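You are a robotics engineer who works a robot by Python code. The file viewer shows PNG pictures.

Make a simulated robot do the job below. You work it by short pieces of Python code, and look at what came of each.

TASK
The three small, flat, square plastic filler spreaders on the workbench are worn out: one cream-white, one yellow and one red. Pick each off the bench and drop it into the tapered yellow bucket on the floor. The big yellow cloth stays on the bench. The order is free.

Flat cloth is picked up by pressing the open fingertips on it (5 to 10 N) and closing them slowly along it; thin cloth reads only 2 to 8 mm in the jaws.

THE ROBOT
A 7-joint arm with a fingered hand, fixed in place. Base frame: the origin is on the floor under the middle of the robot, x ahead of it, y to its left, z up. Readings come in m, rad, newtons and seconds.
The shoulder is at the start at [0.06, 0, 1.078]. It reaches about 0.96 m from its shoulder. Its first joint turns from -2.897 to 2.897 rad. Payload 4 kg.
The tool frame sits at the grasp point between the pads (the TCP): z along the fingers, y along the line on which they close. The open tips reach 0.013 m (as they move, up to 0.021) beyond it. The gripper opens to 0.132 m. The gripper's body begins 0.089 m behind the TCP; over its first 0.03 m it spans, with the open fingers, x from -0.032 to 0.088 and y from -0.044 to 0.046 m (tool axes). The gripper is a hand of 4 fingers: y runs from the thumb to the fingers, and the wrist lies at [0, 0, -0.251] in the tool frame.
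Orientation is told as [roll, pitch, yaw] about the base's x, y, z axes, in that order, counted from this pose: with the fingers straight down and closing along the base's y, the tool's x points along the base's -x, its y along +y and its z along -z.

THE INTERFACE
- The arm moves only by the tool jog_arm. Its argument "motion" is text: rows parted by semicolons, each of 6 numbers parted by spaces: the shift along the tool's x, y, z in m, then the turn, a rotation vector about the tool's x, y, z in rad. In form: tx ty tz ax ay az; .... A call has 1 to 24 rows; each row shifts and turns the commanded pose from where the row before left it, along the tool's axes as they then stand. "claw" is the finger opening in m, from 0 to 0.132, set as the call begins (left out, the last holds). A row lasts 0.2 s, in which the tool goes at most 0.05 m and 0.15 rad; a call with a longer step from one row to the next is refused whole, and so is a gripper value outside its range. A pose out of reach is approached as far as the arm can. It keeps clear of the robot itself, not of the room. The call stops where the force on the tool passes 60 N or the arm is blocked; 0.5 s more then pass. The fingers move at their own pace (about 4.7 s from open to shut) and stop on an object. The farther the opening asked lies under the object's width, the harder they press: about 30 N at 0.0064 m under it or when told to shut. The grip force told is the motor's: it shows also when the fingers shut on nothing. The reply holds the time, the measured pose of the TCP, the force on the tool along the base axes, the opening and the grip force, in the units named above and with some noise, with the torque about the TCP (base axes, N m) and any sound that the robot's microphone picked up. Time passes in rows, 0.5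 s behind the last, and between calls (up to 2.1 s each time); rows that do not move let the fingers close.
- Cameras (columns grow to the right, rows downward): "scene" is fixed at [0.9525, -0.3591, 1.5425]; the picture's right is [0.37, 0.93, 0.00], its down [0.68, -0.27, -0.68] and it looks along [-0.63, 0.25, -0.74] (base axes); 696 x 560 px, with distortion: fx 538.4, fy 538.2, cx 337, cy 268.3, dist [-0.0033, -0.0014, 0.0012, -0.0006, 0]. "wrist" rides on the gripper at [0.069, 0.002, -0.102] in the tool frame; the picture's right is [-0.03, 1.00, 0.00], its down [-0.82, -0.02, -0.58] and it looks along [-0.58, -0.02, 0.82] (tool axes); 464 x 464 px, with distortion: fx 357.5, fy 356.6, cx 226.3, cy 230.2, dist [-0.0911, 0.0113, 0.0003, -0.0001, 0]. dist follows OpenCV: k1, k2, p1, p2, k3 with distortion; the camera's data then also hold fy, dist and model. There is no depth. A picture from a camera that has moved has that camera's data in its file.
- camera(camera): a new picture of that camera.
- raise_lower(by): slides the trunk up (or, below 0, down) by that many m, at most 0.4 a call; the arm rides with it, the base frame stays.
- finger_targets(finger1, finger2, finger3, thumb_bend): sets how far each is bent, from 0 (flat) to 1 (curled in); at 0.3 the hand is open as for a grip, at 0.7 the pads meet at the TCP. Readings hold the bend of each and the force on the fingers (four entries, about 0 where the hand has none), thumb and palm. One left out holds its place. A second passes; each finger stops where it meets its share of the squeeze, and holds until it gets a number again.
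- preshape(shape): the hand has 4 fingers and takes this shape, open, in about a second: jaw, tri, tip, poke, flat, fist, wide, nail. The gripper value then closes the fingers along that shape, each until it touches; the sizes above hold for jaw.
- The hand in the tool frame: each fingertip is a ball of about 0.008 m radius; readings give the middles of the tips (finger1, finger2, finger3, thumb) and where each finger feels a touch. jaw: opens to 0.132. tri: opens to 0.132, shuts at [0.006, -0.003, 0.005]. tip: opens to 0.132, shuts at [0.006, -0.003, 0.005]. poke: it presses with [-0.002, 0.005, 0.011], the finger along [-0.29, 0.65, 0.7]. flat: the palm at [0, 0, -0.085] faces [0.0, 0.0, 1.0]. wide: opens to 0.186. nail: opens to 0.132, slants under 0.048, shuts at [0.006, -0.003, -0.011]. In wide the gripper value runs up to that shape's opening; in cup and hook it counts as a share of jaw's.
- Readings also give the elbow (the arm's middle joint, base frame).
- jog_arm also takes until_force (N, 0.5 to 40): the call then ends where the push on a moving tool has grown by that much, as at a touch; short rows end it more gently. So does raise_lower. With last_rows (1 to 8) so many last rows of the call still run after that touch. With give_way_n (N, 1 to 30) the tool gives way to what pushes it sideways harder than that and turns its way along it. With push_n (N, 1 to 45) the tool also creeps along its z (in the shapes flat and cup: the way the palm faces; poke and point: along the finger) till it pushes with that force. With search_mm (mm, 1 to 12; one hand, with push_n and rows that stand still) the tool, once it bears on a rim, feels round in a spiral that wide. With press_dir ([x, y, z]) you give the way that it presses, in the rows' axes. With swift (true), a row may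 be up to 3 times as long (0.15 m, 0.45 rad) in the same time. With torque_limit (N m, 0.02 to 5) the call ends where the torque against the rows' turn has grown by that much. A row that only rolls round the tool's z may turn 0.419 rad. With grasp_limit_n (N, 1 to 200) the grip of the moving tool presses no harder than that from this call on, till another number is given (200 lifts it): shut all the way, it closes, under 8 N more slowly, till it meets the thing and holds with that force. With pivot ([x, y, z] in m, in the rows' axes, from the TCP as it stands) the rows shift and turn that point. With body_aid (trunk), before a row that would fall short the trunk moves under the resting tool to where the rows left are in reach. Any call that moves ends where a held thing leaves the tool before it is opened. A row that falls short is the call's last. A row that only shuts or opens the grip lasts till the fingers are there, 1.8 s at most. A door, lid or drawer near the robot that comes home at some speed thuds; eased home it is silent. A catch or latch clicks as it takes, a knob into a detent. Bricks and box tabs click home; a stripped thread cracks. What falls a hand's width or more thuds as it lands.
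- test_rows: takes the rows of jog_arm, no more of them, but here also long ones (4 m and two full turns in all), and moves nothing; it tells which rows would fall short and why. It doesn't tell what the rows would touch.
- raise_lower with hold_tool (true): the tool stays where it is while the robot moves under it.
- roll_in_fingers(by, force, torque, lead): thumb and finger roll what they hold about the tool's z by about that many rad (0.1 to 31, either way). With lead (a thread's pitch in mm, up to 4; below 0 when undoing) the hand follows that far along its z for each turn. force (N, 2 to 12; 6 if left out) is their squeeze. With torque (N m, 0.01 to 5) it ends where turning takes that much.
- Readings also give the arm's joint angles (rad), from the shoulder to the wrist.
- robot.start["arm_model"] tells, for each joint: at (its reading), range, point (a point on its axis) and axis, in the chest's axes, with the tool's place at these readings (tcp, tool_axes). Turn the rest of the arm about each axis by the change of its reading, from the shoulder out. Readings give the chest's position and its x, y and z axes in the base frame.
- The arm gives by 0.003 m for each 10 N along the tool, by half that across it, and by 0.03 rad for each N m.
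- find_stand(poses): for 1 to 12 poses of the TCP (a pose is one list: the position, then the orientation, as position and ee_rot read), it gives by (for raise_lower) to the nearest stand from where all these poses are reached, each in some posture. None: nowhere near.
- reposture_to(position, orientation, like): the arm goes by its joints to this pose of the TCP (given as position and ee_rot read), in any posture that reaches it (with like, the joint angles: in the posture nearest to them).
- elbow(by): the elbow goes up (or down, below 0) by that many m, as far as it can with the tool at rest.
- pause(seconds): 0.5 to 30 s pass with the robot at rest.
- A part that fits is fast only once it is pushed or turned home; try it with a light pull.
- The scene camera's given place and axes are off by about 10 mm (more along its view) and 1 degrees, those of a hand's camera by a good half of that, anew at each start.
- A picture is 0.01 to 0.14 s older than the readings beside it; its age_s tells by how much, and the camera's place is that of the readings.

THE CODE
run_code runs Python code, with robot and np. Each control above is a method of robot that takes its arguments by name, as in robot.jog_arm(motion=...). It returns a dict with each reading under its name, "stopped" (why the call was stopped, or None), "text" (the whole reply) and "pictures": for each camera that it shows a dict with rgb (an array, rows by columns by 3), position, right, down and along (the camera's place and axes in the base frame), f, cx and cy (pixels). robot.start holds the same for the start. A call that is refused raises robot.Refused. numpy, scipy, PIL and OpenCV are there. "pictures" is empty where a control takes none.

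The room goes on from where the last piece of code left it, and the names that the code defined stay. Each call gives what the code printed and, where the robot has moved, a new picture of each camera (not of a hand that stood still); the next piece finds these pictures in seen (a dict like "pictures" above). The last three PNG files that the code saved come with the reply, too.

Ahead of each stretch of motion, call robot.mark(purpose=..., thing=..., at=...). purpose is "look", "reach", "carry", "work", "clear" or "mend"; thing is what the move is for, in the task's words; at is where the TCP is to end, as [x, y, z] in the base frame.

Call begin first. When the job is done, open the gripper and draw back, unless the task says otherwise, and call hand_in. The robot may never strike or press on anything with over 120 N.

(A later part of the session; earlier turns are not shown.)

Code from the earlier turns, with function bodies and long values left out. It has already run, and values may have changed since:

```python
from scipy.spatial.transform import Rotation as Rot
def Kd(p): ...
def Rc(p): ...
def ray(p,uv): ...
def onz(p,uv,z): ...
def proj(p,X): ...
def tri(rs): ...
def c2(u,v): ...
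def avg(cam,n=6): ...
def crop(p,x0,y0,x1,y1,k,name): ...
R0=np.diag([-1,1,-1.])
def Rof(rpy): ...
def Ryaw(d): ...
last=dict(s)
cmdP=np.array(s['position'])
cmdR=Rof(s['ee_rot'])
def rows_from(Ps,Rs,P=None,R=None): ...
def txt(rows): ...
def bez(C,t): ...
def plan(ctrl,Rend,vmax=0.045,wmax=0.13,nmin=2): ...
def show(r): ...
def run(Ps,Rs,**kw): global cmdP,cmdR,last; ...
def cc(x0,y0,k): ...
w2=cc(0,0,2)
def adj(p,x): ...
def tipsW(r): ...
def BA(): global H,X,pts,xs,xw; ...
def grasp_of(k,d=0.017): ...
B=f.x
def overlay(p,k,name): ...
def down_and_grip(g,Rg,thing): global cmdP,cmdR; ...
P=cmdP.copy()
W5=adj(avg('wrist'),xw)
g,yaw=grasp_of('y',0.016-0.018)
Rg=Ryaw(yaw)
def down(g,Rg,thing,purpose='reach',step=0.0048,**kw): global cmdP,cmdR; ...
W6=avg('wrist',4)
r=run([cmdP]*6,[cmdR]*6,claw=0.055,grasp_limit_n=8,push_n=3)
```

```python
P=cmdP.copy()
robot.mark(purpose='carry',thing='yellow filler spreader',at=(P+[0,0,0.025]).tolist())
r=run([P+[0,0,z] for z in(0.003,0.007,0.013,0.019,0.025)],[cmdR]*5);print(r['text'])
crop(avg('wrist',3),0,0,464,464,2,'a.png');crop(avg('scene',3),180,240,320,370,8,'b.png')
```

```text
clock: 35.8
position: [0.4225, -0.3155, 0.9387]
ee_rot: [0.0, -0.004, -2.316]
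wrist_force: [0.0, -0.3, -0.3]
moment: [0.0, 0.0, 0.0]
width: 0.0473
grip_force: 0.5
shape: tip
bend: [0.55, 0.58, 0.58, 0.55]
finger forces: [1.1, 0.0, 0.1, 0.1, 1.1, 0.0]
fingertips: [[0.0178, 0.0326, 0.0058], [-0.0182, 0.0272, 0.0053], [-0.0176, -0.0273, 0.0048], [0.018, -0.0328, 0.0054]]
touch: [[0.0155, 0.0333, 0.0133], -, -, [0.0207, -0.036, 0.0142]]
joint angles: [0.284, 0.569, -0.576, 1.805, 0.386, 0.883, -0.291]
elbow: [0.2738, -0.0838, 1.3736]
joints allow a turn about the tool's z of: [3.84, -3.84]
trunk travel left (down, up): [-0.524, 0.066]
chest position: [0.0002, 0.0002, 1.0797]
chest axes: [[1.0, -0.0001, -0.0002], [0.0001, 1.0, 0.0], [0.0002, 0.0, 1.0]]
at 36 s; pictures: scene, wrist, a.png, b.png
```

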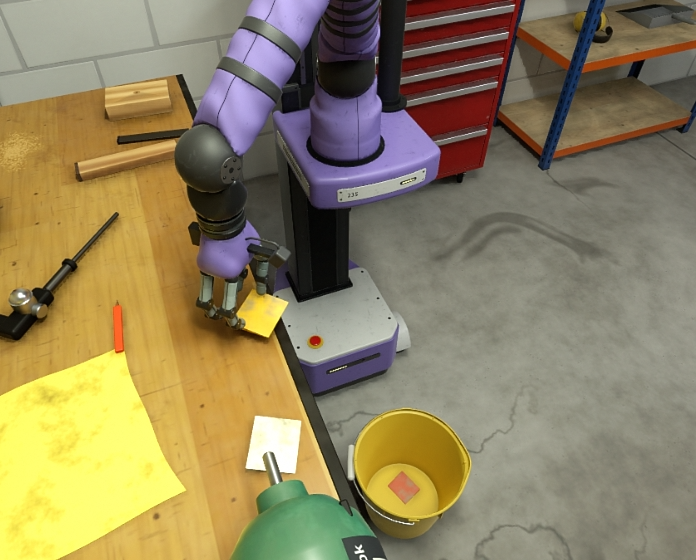

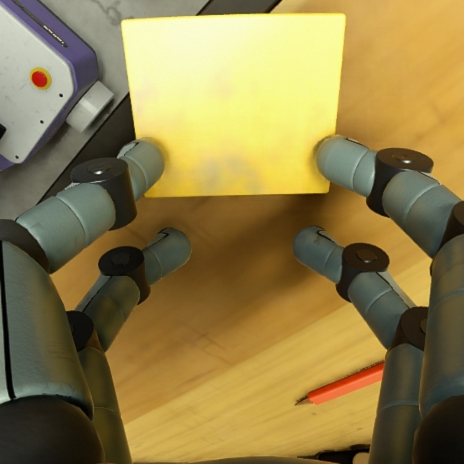

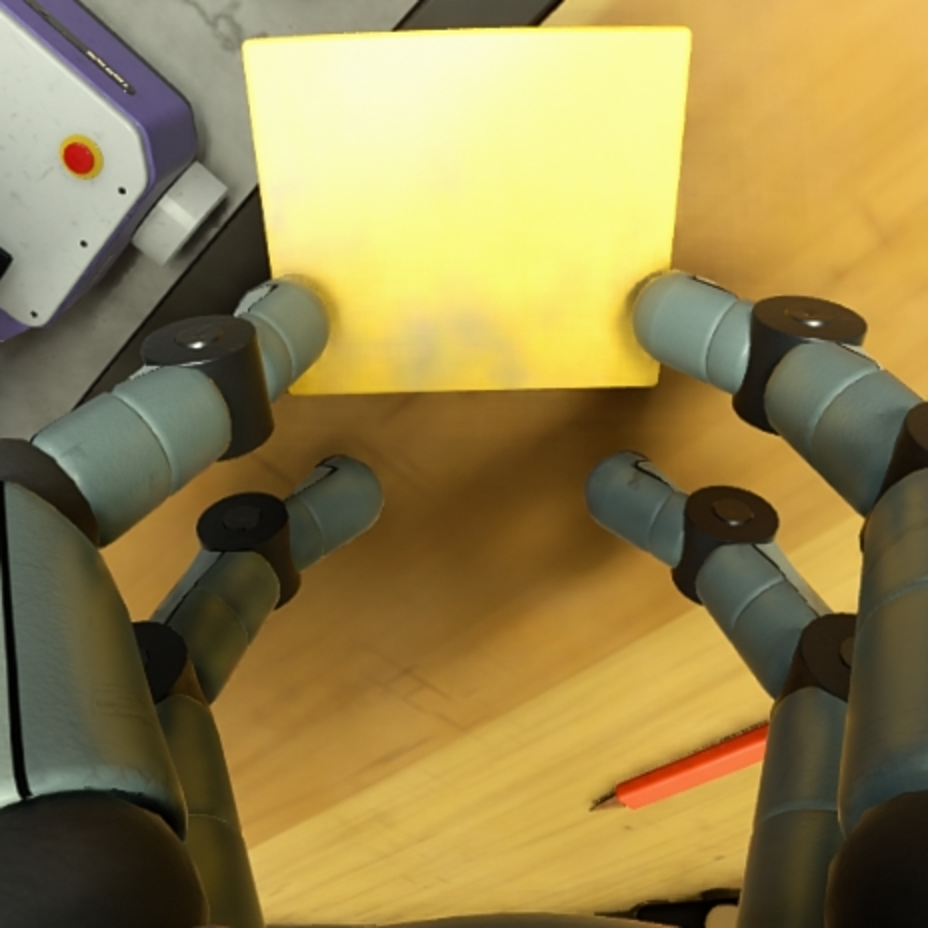

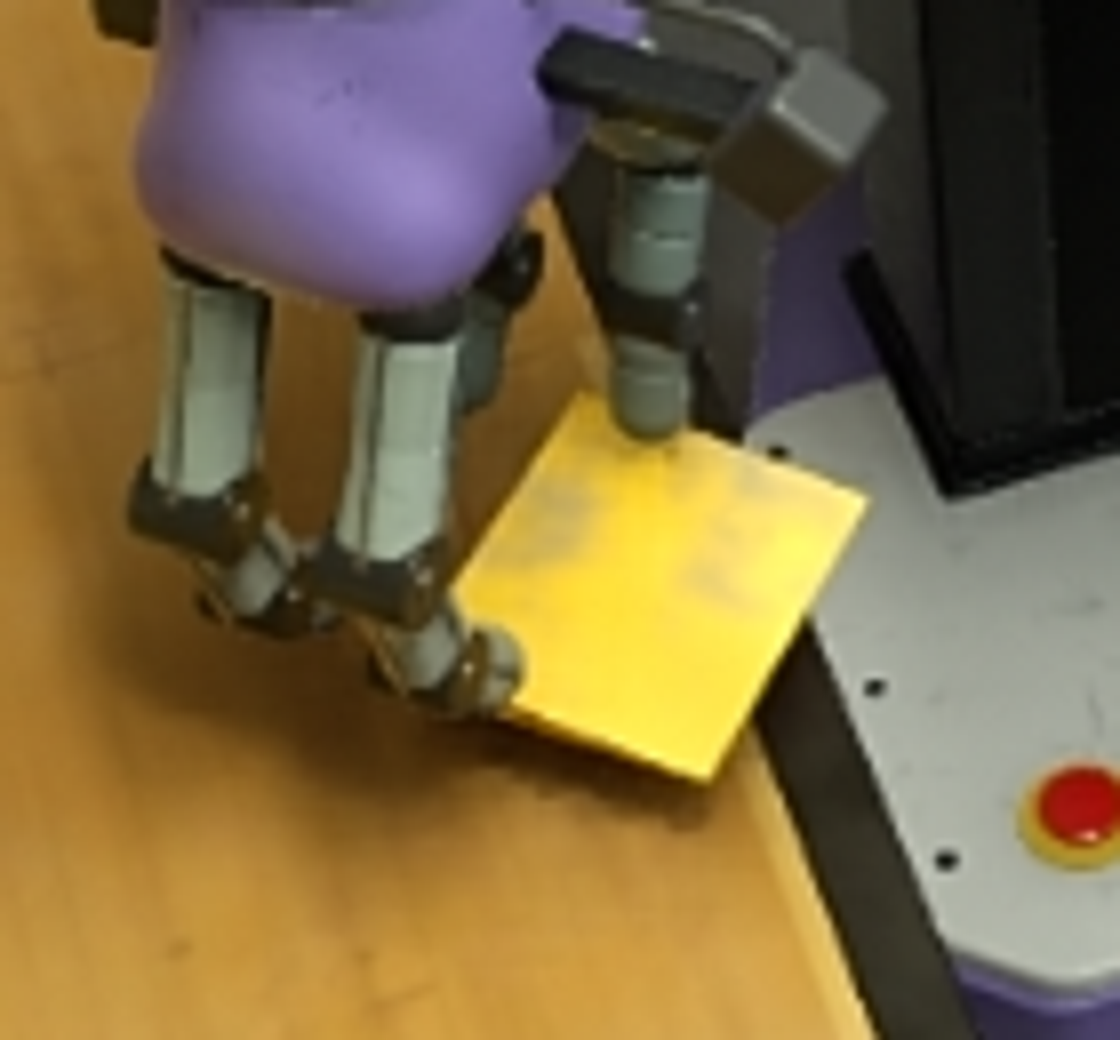

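```python
robot.mark(purpose='mend',thing='yellow filler spreader',at=cmdP.tolist())
r=run([cmdP]*4,[cmdR]*4,claw=0.035,grasp_limit_n=4);print(r['text'])
crop(avg('wrist',3),0,0,464,464,2,'a.png');crop(avg('scene',3),180,240,320,370,8,'b.png')
```

```text
clock: 36.7
position: [0.4225, -0.3154, 0.9386]
ee_rot: [-0.001, -0.003, -2.318]
wrist_force: [0.0, -0.6, -0.9]
mean force: [-0.11, -0.05, -0.1]
moment: [0.0, -0.01, 0.03]
width: 0.0464
grip_force: 3.9
shape: tip
bend: [0.55, 0.6, 0.61, 0.55]
finger forces: [3.3, 0.0, 0.1, 0.0, 3.5, 0.0]
fingertips: [[0.0179, 0.0325, 0.0054], [-0.0178, 0.024, 0.0035], [-0.0178, -0.0244, 0.0041], [0.018, -0.0328, 0.0054]]
touch: [[0.0169, 0.0331, 0.0144], -, -, [0.0196, -0.0373, 0.0141]]
joint angles: [0.284, 0.569, -0.576, 1.805, 0.386, 0.883, -0.291]
elbow: [0.2738, -0.0838, 1.3736]
joints allow a turn about the tool's z of: [3.84, -3.84]
trunk travel left (down, up): [-0.524, 0.066]
chest position: [0.0001, 0.0002, 1.0797]
chest axes: [[1.0, -0.0001, -0.0002], [0.0001, 1.0, 0.0], [0.0002, 0.0, 1.0]]
at 37 s; pictures: scene, wrist, a.png, b.png
```

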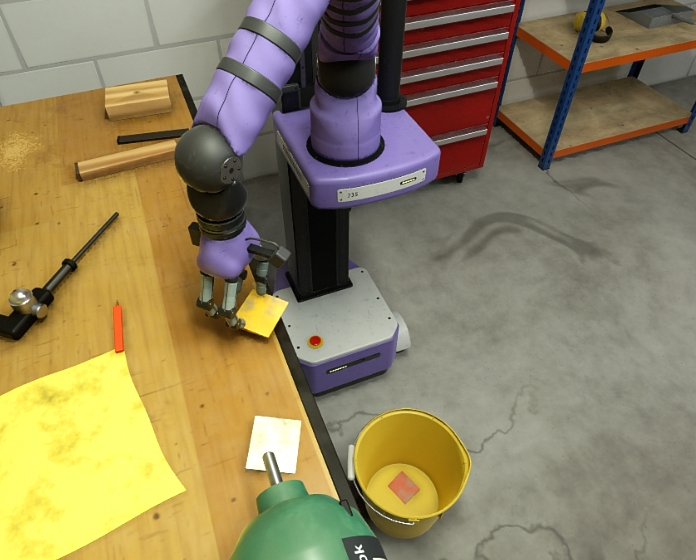

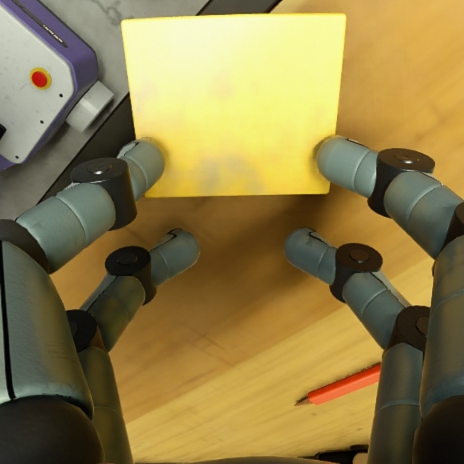

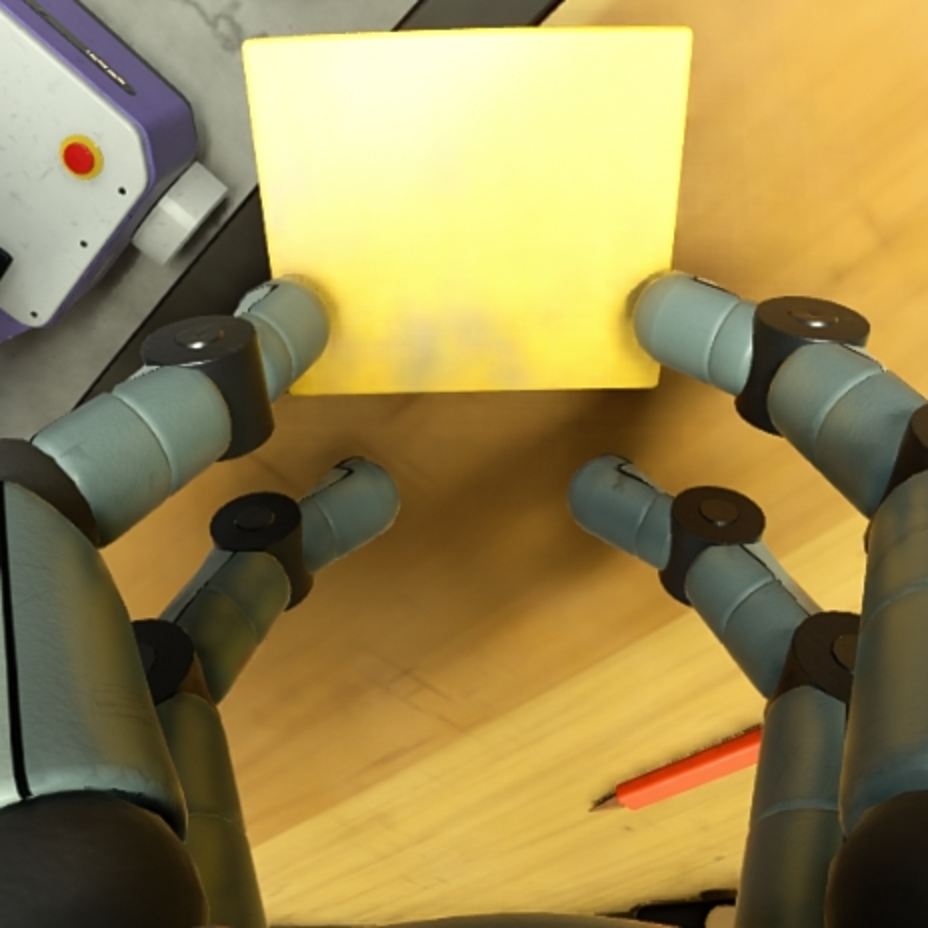

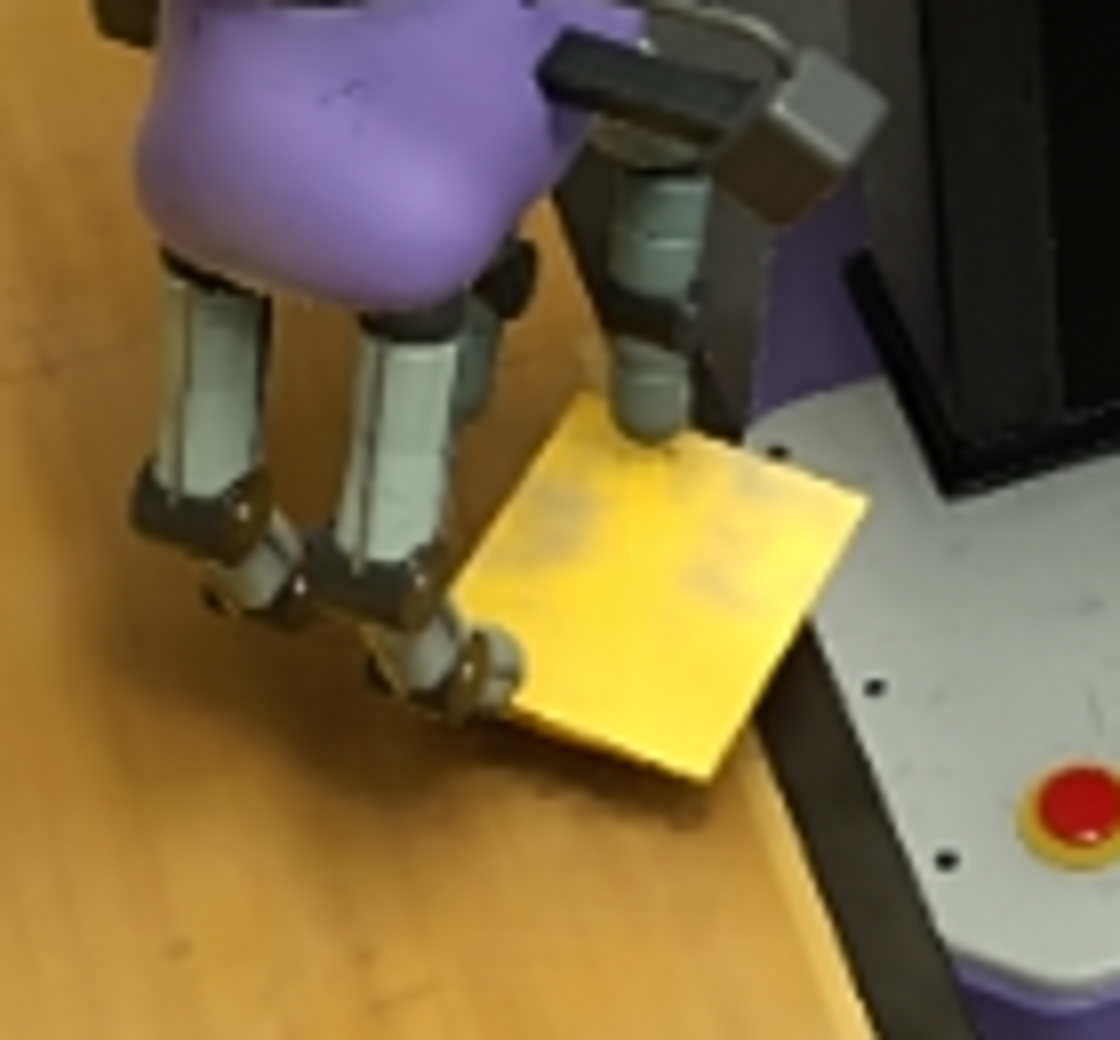

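```python
A=avg('wrist',4)
r=robot.pause(seconds=2);last=r;print(r['text'])
A2=avg('wrist',4)
def edges(p):
    im=p['rgb'].astype(float).sum(2)
    o=[]
    for x in(170,235,300):
        for a,b in((5,25),(185,205)):
            d=np.abs(np.diff(im[a:b,x-5:x+5].mean(1)));d=np.where(d>.3*d.max(),d,0);o.append(a+(d*np.arange(len(d))).sum()/d.sum())
    return np.array(o)
print(edges(A),edges(A2))
```

```text
clock: 38.7
position: [0.4225, -0.3154, 0.9386]
ee_rot: [-0.001, -0.003, -2.318]
wrist_force: [0.0, -0.6, -0.3]
mean force: [-0.07, 0.04, -0.33]
moment: [-0.01, -0.04, 0.01]
width: 0.0464
grip_force: 4.5
shape: tip
bend: [0.55, 0.6, 0.61, 0.55]
finger forces: [3.4, 0.0, 0.1, 0.1, 3.5, 0.0]
fingertips: [[0.0179, 0.0325, 0.0054], [-0.0178, 0.024, 0.0035], [-0.0178, -0.0244, 0.0041], [0.018, -0.0328, 0.0054]]
touch: [[0.0175, 0.033, 0.0142], -, -, [0.0183, -0.0371, 0.0136]]
joint angles: [0.284, 0.569, -0.576, 1.805, 0.386, 0.883, -0.291]
elbow: [0.2738, -0.0838, 1.3736]
trunk travel left (down, up): [-0.524, 0.066]
chest position: [0.0001, 0.0002, 1.0797]
chest axes: [[1.0, -0.0001, -0.0002], [0.0001, 1.0, 0.0], [0.0002, 0.0, 1.0]]
[ 16.     196.      13.3541 194.5952  12.6907 193.268 ] [ 16.     196.      13.344  194.5927  12.9722 193.2686]
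at 39 s; pictures: scene, wrist
```

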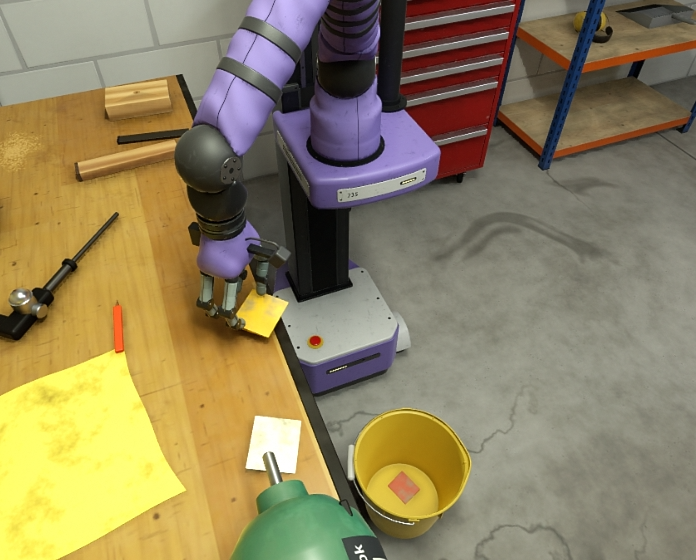

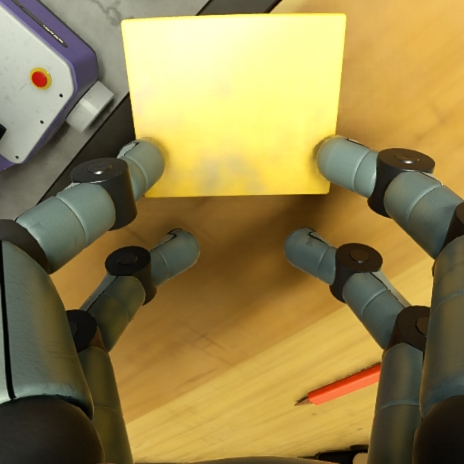

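```python
Rd=Rot.from_euler('y',8,degrees=True).as_matrix()@Ryaw(-125)
D=np.array([B[0],B[1],B[2]+0.10])-0.028*Rd[:,0]
Ps,Rs=plan([cmdP+[0.005,0.04,0.06],[D[0],0.03,1.03],[D[0],D[1],0.88],D],Rd,vmax=0.047,nmin=24)
t=robot.test_rows(motion=txt(rows_from(Ps,Rs)))['text'];print(len(Ps),D,t)
if t.startswith('every row'):
    robot.mark(purpose='carry',thing='yellow filler spreader',at=D.tolist())
    r=run(Ps,Rs);print(r['text'])
```

```text
24 [ 0.4684 -0.0223  0.3549] every row is in reach
fingertips at the last pose, as now bent (base frame): [[0.507, -0.028, 0.344], [0.479, -0.052, 0.348], [0.44, -0.025, 0.354], [0.453, 0.011, 0.351]]
clock: 44.0
position: [0.4709, -0.0229, 0.3525]
ee_rot: [-0.117, -0.081, -2.183]
wrist_force: [0.6, -0.1, -0.3]
moment: [-0.01, 0.0, 0.04]
width: 0.0464
grip_force: 4.3
shape: tip
bend: [0.55, 0.61, 0.61, 0.55]
finger forces: [3.4, 0.0, 0.0, 0.0, 3.4, 0.0]
fingertips: [[0.0179, 0.0325, 0.0054], [-0.0178, 0.024, 0.0035], [-0.0178, -0.0244, 0.0041], [0.018, -0.0328, 0.0054]]
touch: [[0.0174, 0.0327, 0.0135], -, -, [0.0203, -0.0367, 0.0145]]
joint angles: [-0.08, 1.946, -0.208, 0.967, 0.552, 0.421, 0.236]
elbow: [0.3928, 0.0182, 0.9093]
joints allow a turn about the tool's z of: [2.967, -4.189]
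trunk travel left (down, up): [-0.524, 0.066]
chest position: [0.0001, 0.0003, 1.0795]
chest axes: [[1.0, -0.0001, -0.0002], [0.0001, 1.0, -0.0001], [0.0002, 0.0001, 1.0]]
at 44 s; pictures: scene, wrist
```

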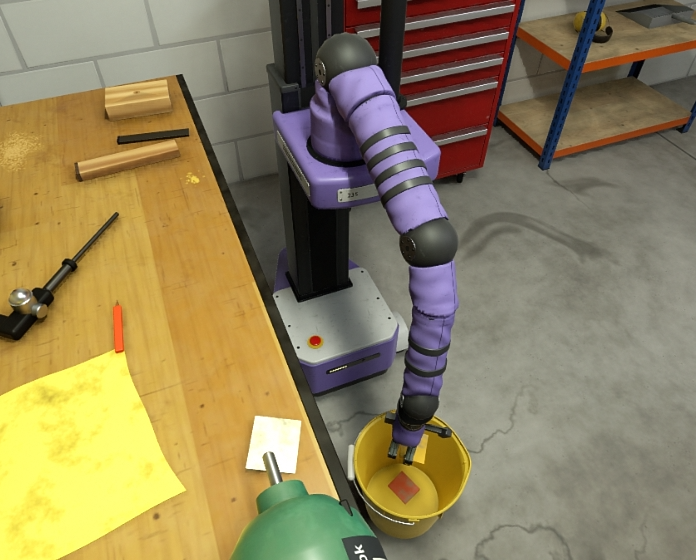

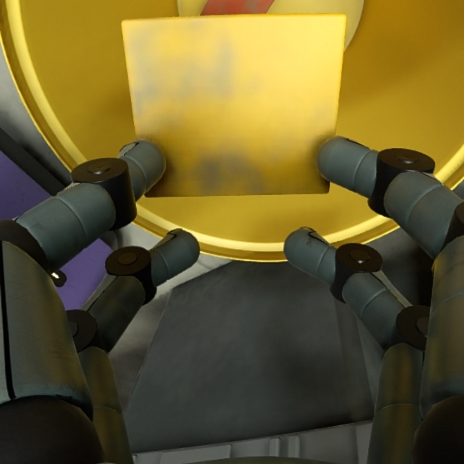

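```python
robot.mark(purpose='clear',thing='yellow filler spreader',at=cmdP.tolist())
r=run([cmdP]*2,[cmdR]*2,claw=0.086);print(r['width'],r.get('heard'))
g,yaw=grasp_of('w',0.012-0.018);Rg=Ryaw(yaw)@Rot.from_euler('y',-3,degrees=True).as_matrix();print(g,yaw,Rg[:,0])
boxes=[([-.035,-.08,-.075],[.035,.08,.013]),([-.04,-.05,-.25],[.035,.05,-.075]),([.03,-.02,-.135],[.09,.02,-.085])]
ang=np.linspace(0,2*np.pi,24)
G=np.vstack([np.c_[np.full(24,x),-.3466+rr*np.cos(ang),1.024+rr*np.sin(ang)] for x,rr in[(.704,.007),(.72,.007),(.735,.028),(.75,.05),(.77,.07)]])
def clear(P,R):
    q=(G-P)@R
    return min(np.linalg.norm(np.maximum(0,np.maximum(np.array(a)-q,q-np.array(b))),axis=1).min() for a,b in boxes)
T=np.r_[g[0]-0.007,g[1],H+0.04]
Ps,Rs=plan([[cmdP[0],cmdP[1],0.92],[0.49,0.0,1.07],[0.51,-0.36,H+0.14],T],Rg,vmax=0.048)
for P,R in zip(Ps,Rs): print(P,round(clear(P,R),3))
print(clear(np.r_[g,H+.015],Rg))
print(len(Ps),robot.test_rows(motion=txt(rows_from(Ps,Rs)))['text'])
```

```text
0.085 thud
[ 0.6231 -0.3637] -115.01919954423134 [ 0.4223  0.9049 -0.0523]
[ 0.4684 -0.0223  0.3736] 0.483
[ 0.4685 -0.0223  0.411 ] 0.457
[ 0.4687 -0.0222  0.4578] 0.427
[ 0.469  -0.0222  0.5045] 0.4
[ 0.4695 -0.0224  0.5512] 0.376
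[ 0.4702 -0.0231  0.598 ] 0.355
[ 0.4711 -0.0243  0.6447] 0.339
[ 0.4723 -0.0265  0.6913] 0.325
[ 0.4738 -0.0301  0.7379] 0.315
[ 0.4757 -0.0356  0.7843] 0.309
[ 0.4783 -0.044   0.8302] 0.303
[ 0.4816 -0.0566  0.875 ] 0.28
[ 0.486  -0.0752  0.9176] 0.256
[ 0.4921 -0.1017  0.9555] 0.23
[ 0.5001 -0.137   0.9848] 0.2
[ 0.5102 -0.1788  1.0029] 0.167
[ 0.5224 -0.2232  1.0099] 0.134
[ 0.537  -0.2675  1.0073] 0.101
[ 0.5551 -0.309   0.9962] 0.067
[ 0.5786 -0.3439  0.9763] 0.036
[ 0.6027 -0.361   0.9538] 0.014
[ 0.6161 -0.3637  0.9411] 0.01
0.018256787086828454
22 every row is in reach
fingertips at the last pose, as now bent (base frame): [[0.67, -0.371, 0.934], [0.653, -0.404, 0.936], [0.562, -0.36, 0.936], [0.577, -0.328, 0.934]]
at 45 s; pictures: scene, wrist
```

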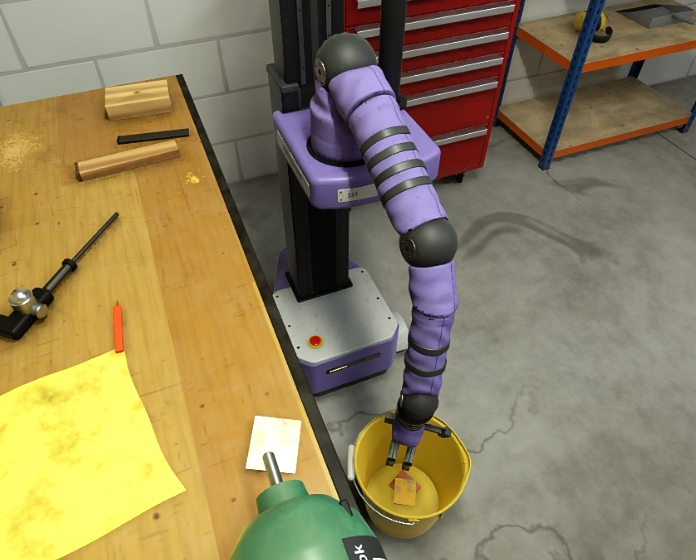

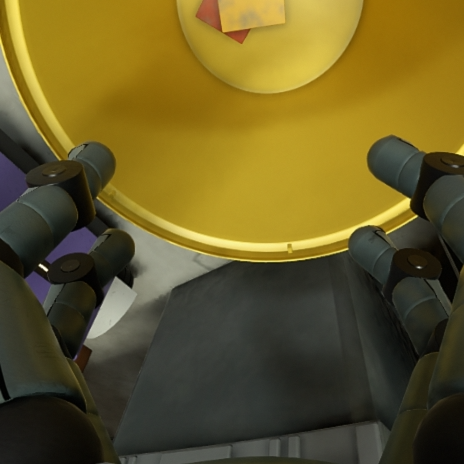

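```python
T=np.r_[g[0]-0.022,g[1],H+0.045]
Ps,Rs=plan([[cmdP[0],cmdP[1],0.92],[0.49,0.0,1.07],[0.51,-0.35,H+0.13],T],Rg,vmax=0.048)
print(len(Ps),min(clear(P,R) for P,R in zip(Ps,Rs)))
robot.mark(purpose='reach',thing='cream-white filler spreader',at=T.tolist())
r=run(Ps,Rs);show(r);print(cmdP,Rot.from_matrix(Rg@R0).as_euler('xyz'))
W7=avg('wrist');overlay(W7,'w','a.png');crop(avg('scene',3),150,320,350,520,6,'b.png')
```

```text
22 0.016926486609192392
stopped None
clock 50.0
position [0.5983, -0.3678, 0.9464]
ee_rot [-0.003, -0.052, -2.01]
wrist_force [-0.2, -0.2, 0.1]
moment [0.0, -0.01, 0.05]
width 0.0851
grip_force 0.1
shape tip
finger forces [0.1, 0.1, 0.1, 0.0, 0.0, 0.0]
fingertips [[0.0185, 0.051, 0.005], [-0.0179, 0.0497, 0.0051], [-0.0175, -0.0512, 0.0044], [0.0185, -0.0503, 0.0054]]
joint angles [0.389, 0.995, -0.456, 0.918, 0.34, 1.288, -0.307]
elbow [0.3556, -0.138, 1.2531]
[ 0.6011 -0.3637  0.9461] [ 0.     -0.0524 -2.0075]
[[ 606.8228  360.276 ]
 [1120.3957  354.8253]
 [1196.4637 -169.7863]
 [ 579.2247 -164.6084]]
at 50 s; pictures: scene, wrist, a.png, b.png
```

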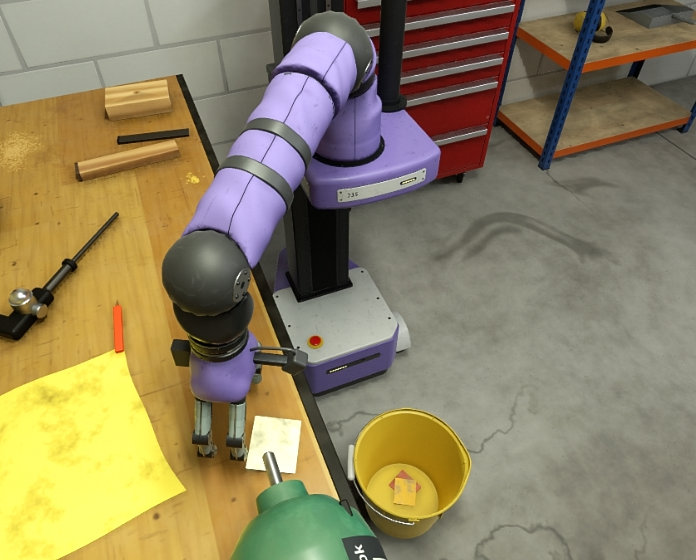

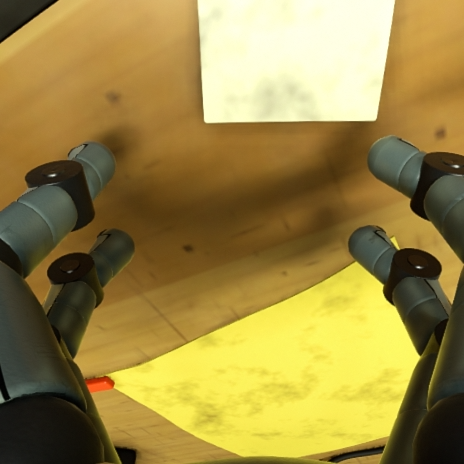

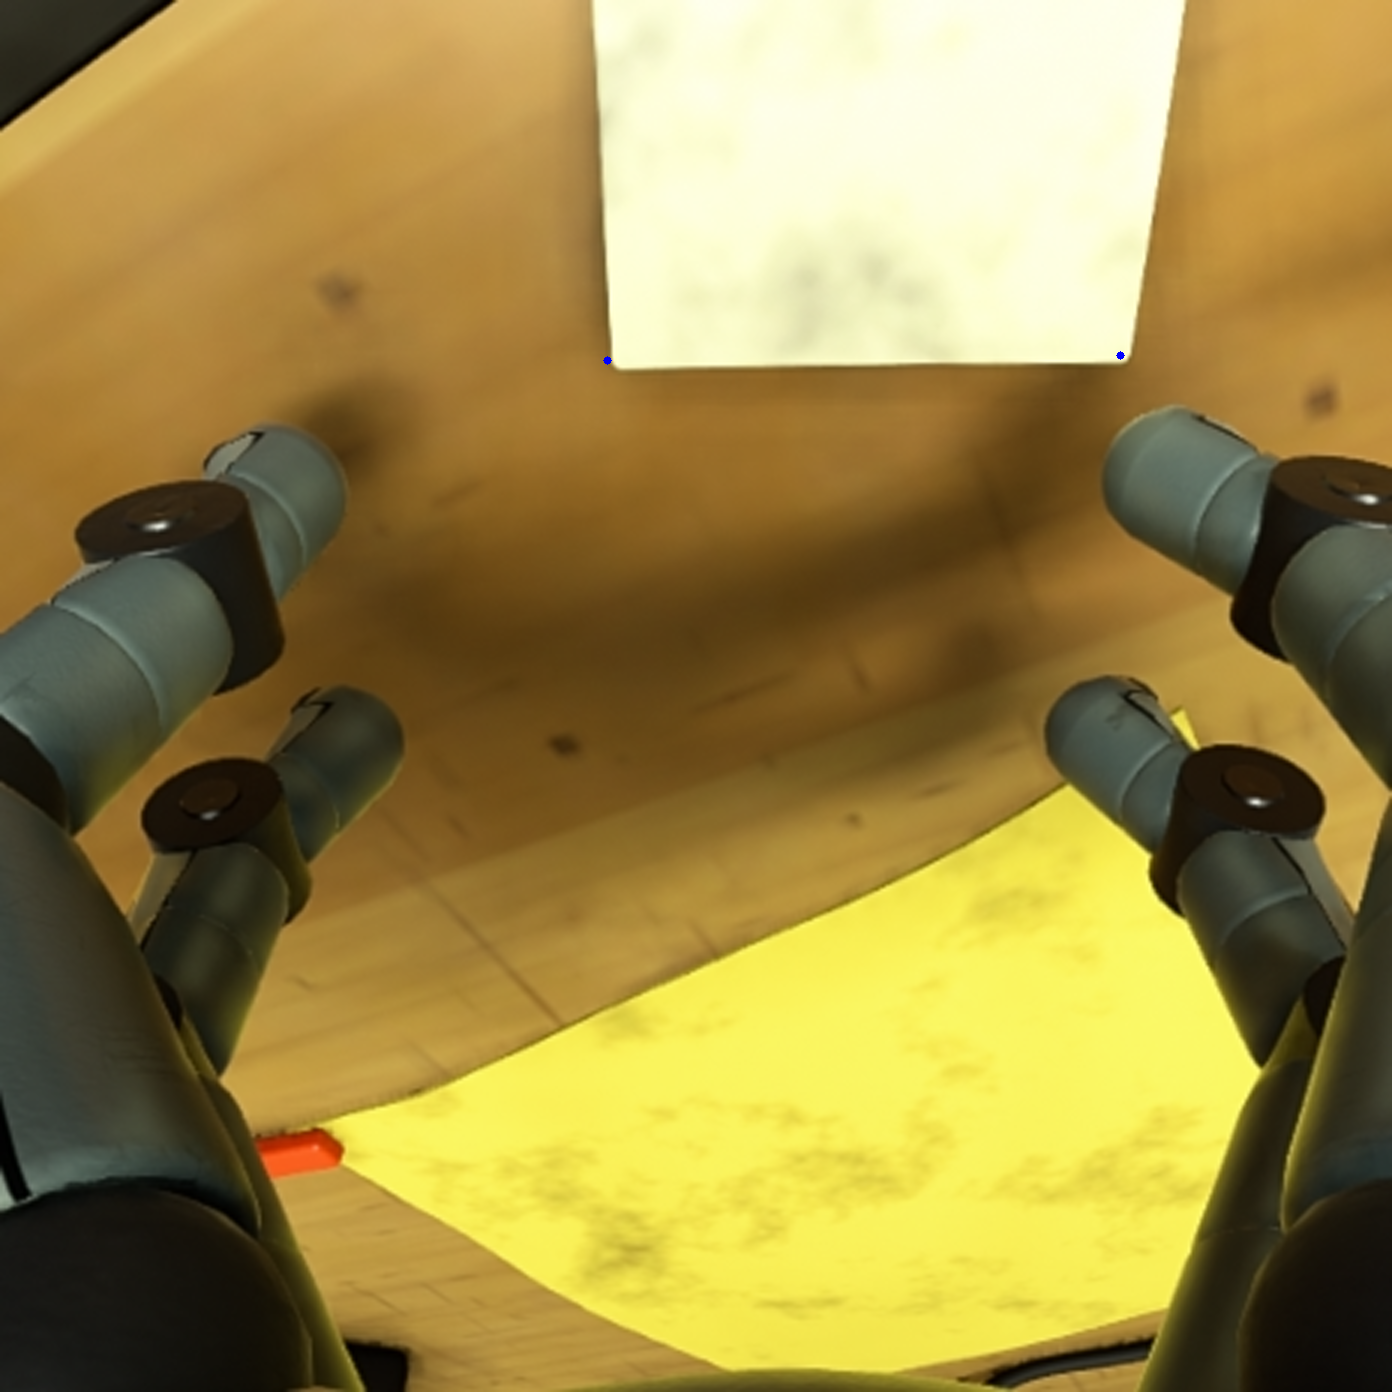

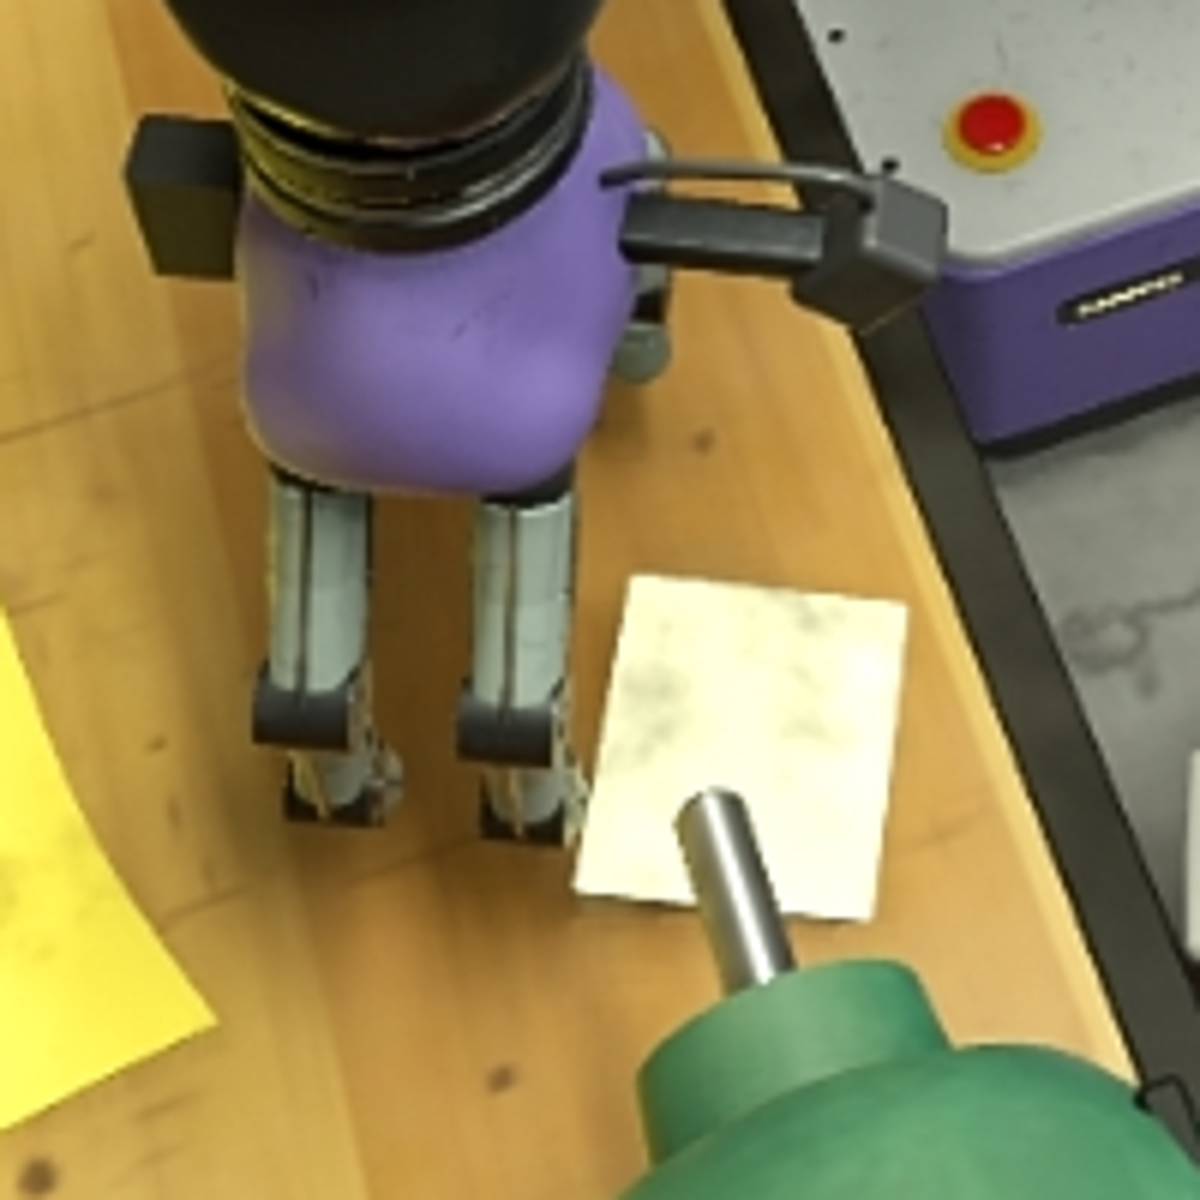

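```python
g2=g+0.001*Rg[:2,1]-0.0005*Rg[:2,0]
cmdP=np.array(last['position']);cmdR=Rof(last['ee_rot'])
Ps,Rs=plan([np.r_[g2,H+0.033],np.r_[g2,H+0.030],np.r_[g2,H+0.020]],Rg,vmax=0.006)
Ps+= [np.r_[g2,H+0.020-0.002*i] for i in range(1,7)];Rs+=[Rg]*6
print(len(Ps),min(clear(P,R) for P,R in zip(Ps,Rs)))
robot.mark(purpose='reach',thing='cream-white filler spreader',at=[float(g2[0]),float(g2[1]),float(H+0.015)])
r=run(Ps,Rs,until_force=3);print(r['text'])
W8=avg('wrist',4);overlay(W8,'w','a.png');crop(avg('scene',3),150,320,350,520,6,'b.png')
```

```text
15 0.01467612816519942
clock: 53.2
position: [0.6265, -0.3632, 0.9146]
ee_rot: [0.0, -0.054, -2.009]
wrist_force: [0.1, 0.7, -0.1]
moment: [-0.03, -0.02, 0.03]
width: 0.0851
grip_force: 0.1
shape: tip
bend: [0.44, 0.44, 0.44, 0.45]
finger forces: [0.4, 0.1, 0.0, 0.0, 0.1, 0.1]
fingertips: [[0.0185, 0.051, 0.005], [-0.0179, 0.0497, 0.0051], [-0.0175, -0.0512, 0.0044], [0.0185, -0.0503, 0.0054]]
touch: [[0.0233, 0.054, 0.0139], -, -, -]
joint angles: [0.4, 1.11, -0.436, 0.766, 0.349, 1.312, -0.257]
elbow: [0.3692, -0.15, 1.2148]
joints allow a turn about the tool's z of: [3.491, -2.967]
trunk travel left (down, up): [-0.524, 0.066]
chest position: [0.0002, -0.0002, 1.0796]
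chest axes: [[1.0, -0.0001, -0.0002], [0.0001, 1.0, 0.0], [0.0002, 0.0, 1.0]]
stopped in row 14: the force on the tool changed by as much as was asked; the commanded pose now lies on the row's line, as far along as the tool got
[[ 392.6132  588.4669]
 [ 971.3245  579.6734]
 [1032.4088    4.8244]
 [ 302.5902   29.8027]]
at 53 s; pictures: scene, wrist, a.png, b.png
```

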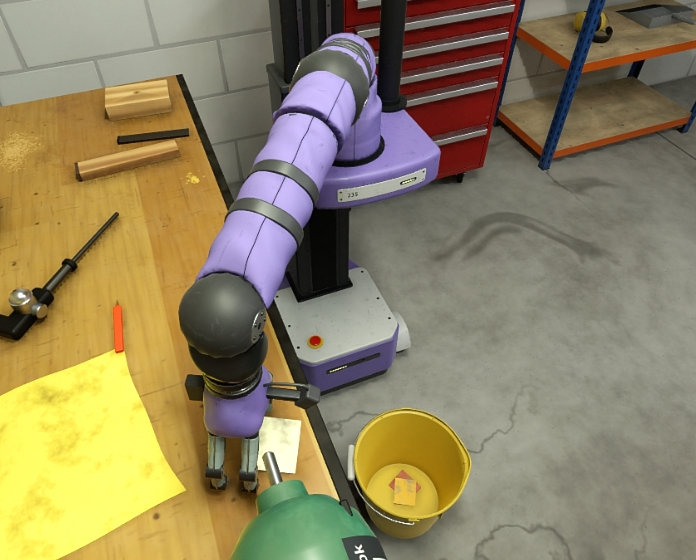

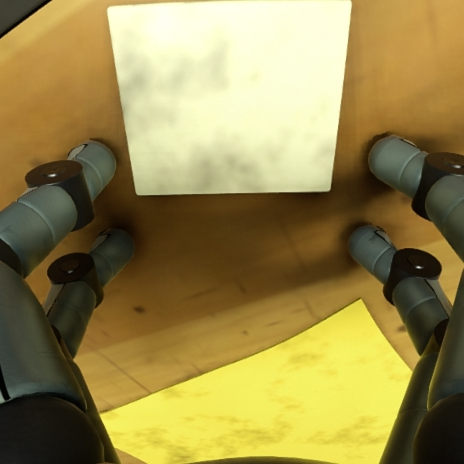

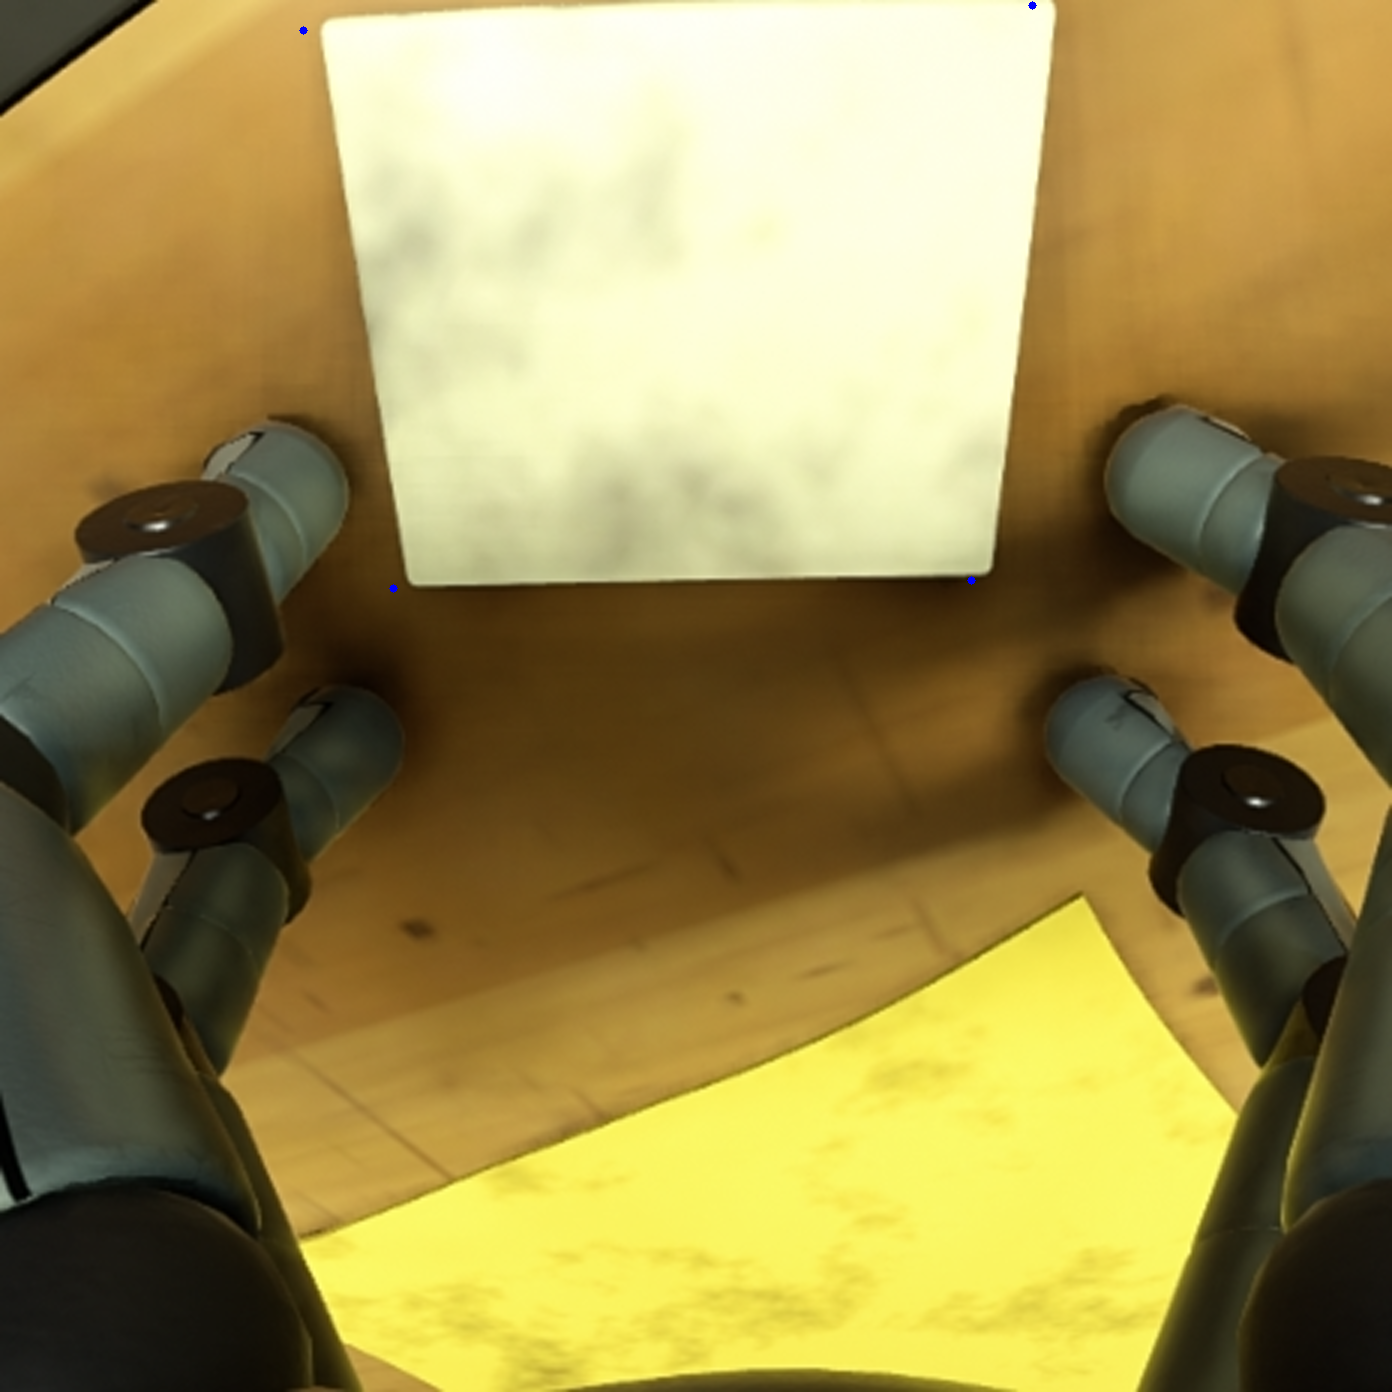

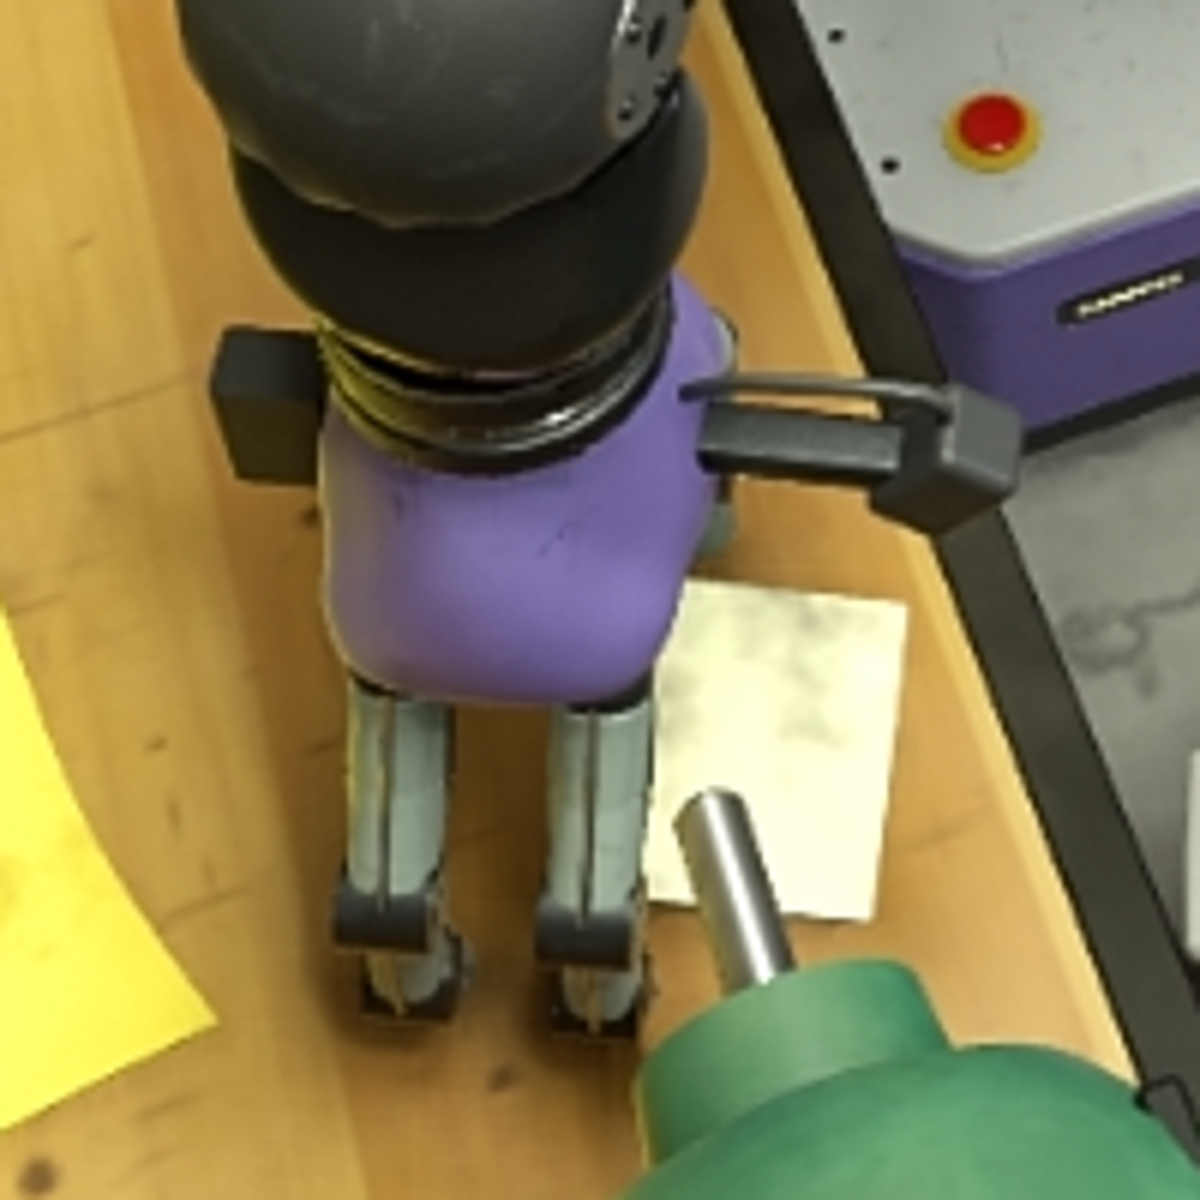

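```python
robot.mark(purpose='reach',thing='cream-white filler spreader',at=cmdP.tolist())
r=run([cmdP]*7,[cmdR]*7,claw=0.035,grasp_limit_n=4,push_n=3);print(r['text'])
crop(avg('wrist',2),0,0,464,464,2,'a.png')
```

```text
clock: 55.9
position: [0.6268, -0.3625, 0.9142]
ee_rot: [-0.001, -0.051, -2.009]
wrist_force: [-0.4, 0.7, 3.8]
mean force: [-0.36, 0.3, 3.01]
moment: [0.04, -0.03, 0.01]
width: 0.0567
grip_force: 3.4
shape: tip
bend: [0.5, 0.59, 0.58, 0.51]
finger forces: [5.3, 0.0, 0.0, 0.0, 4.8, 0.1]
fingertips: [[0.0171, 0.041, 0.005], [-0.018, 0.0273, 0.0042], [-0.0177, -0.0286, 0.0039], [0.0177, -0.041, 0.0045]]
touch: [[0.0186, 0.0371, 0.0092], -, -, [0.018, -0.0345, 0.0069]]
joint angles: [0.398, 1.107, -0.436, 0.775, 0.349, 1.309, -0.257]
elbow: [0.3721, -0.1499, 1.2115]
joints allow a turn about the tool's z of: [3.491, -2.967]
trunk travel left (down, up): [-0.524, 0.066]
chest position: [0.0, -0.0001, 1.0797]
chest axes: [[1.0, -0.0001, 0.0], [0.0001, 1.0, -0.0001], [0.0, 0.0001, 1.0]]
at 56 s; pictures: scene, wrist, a.png
```

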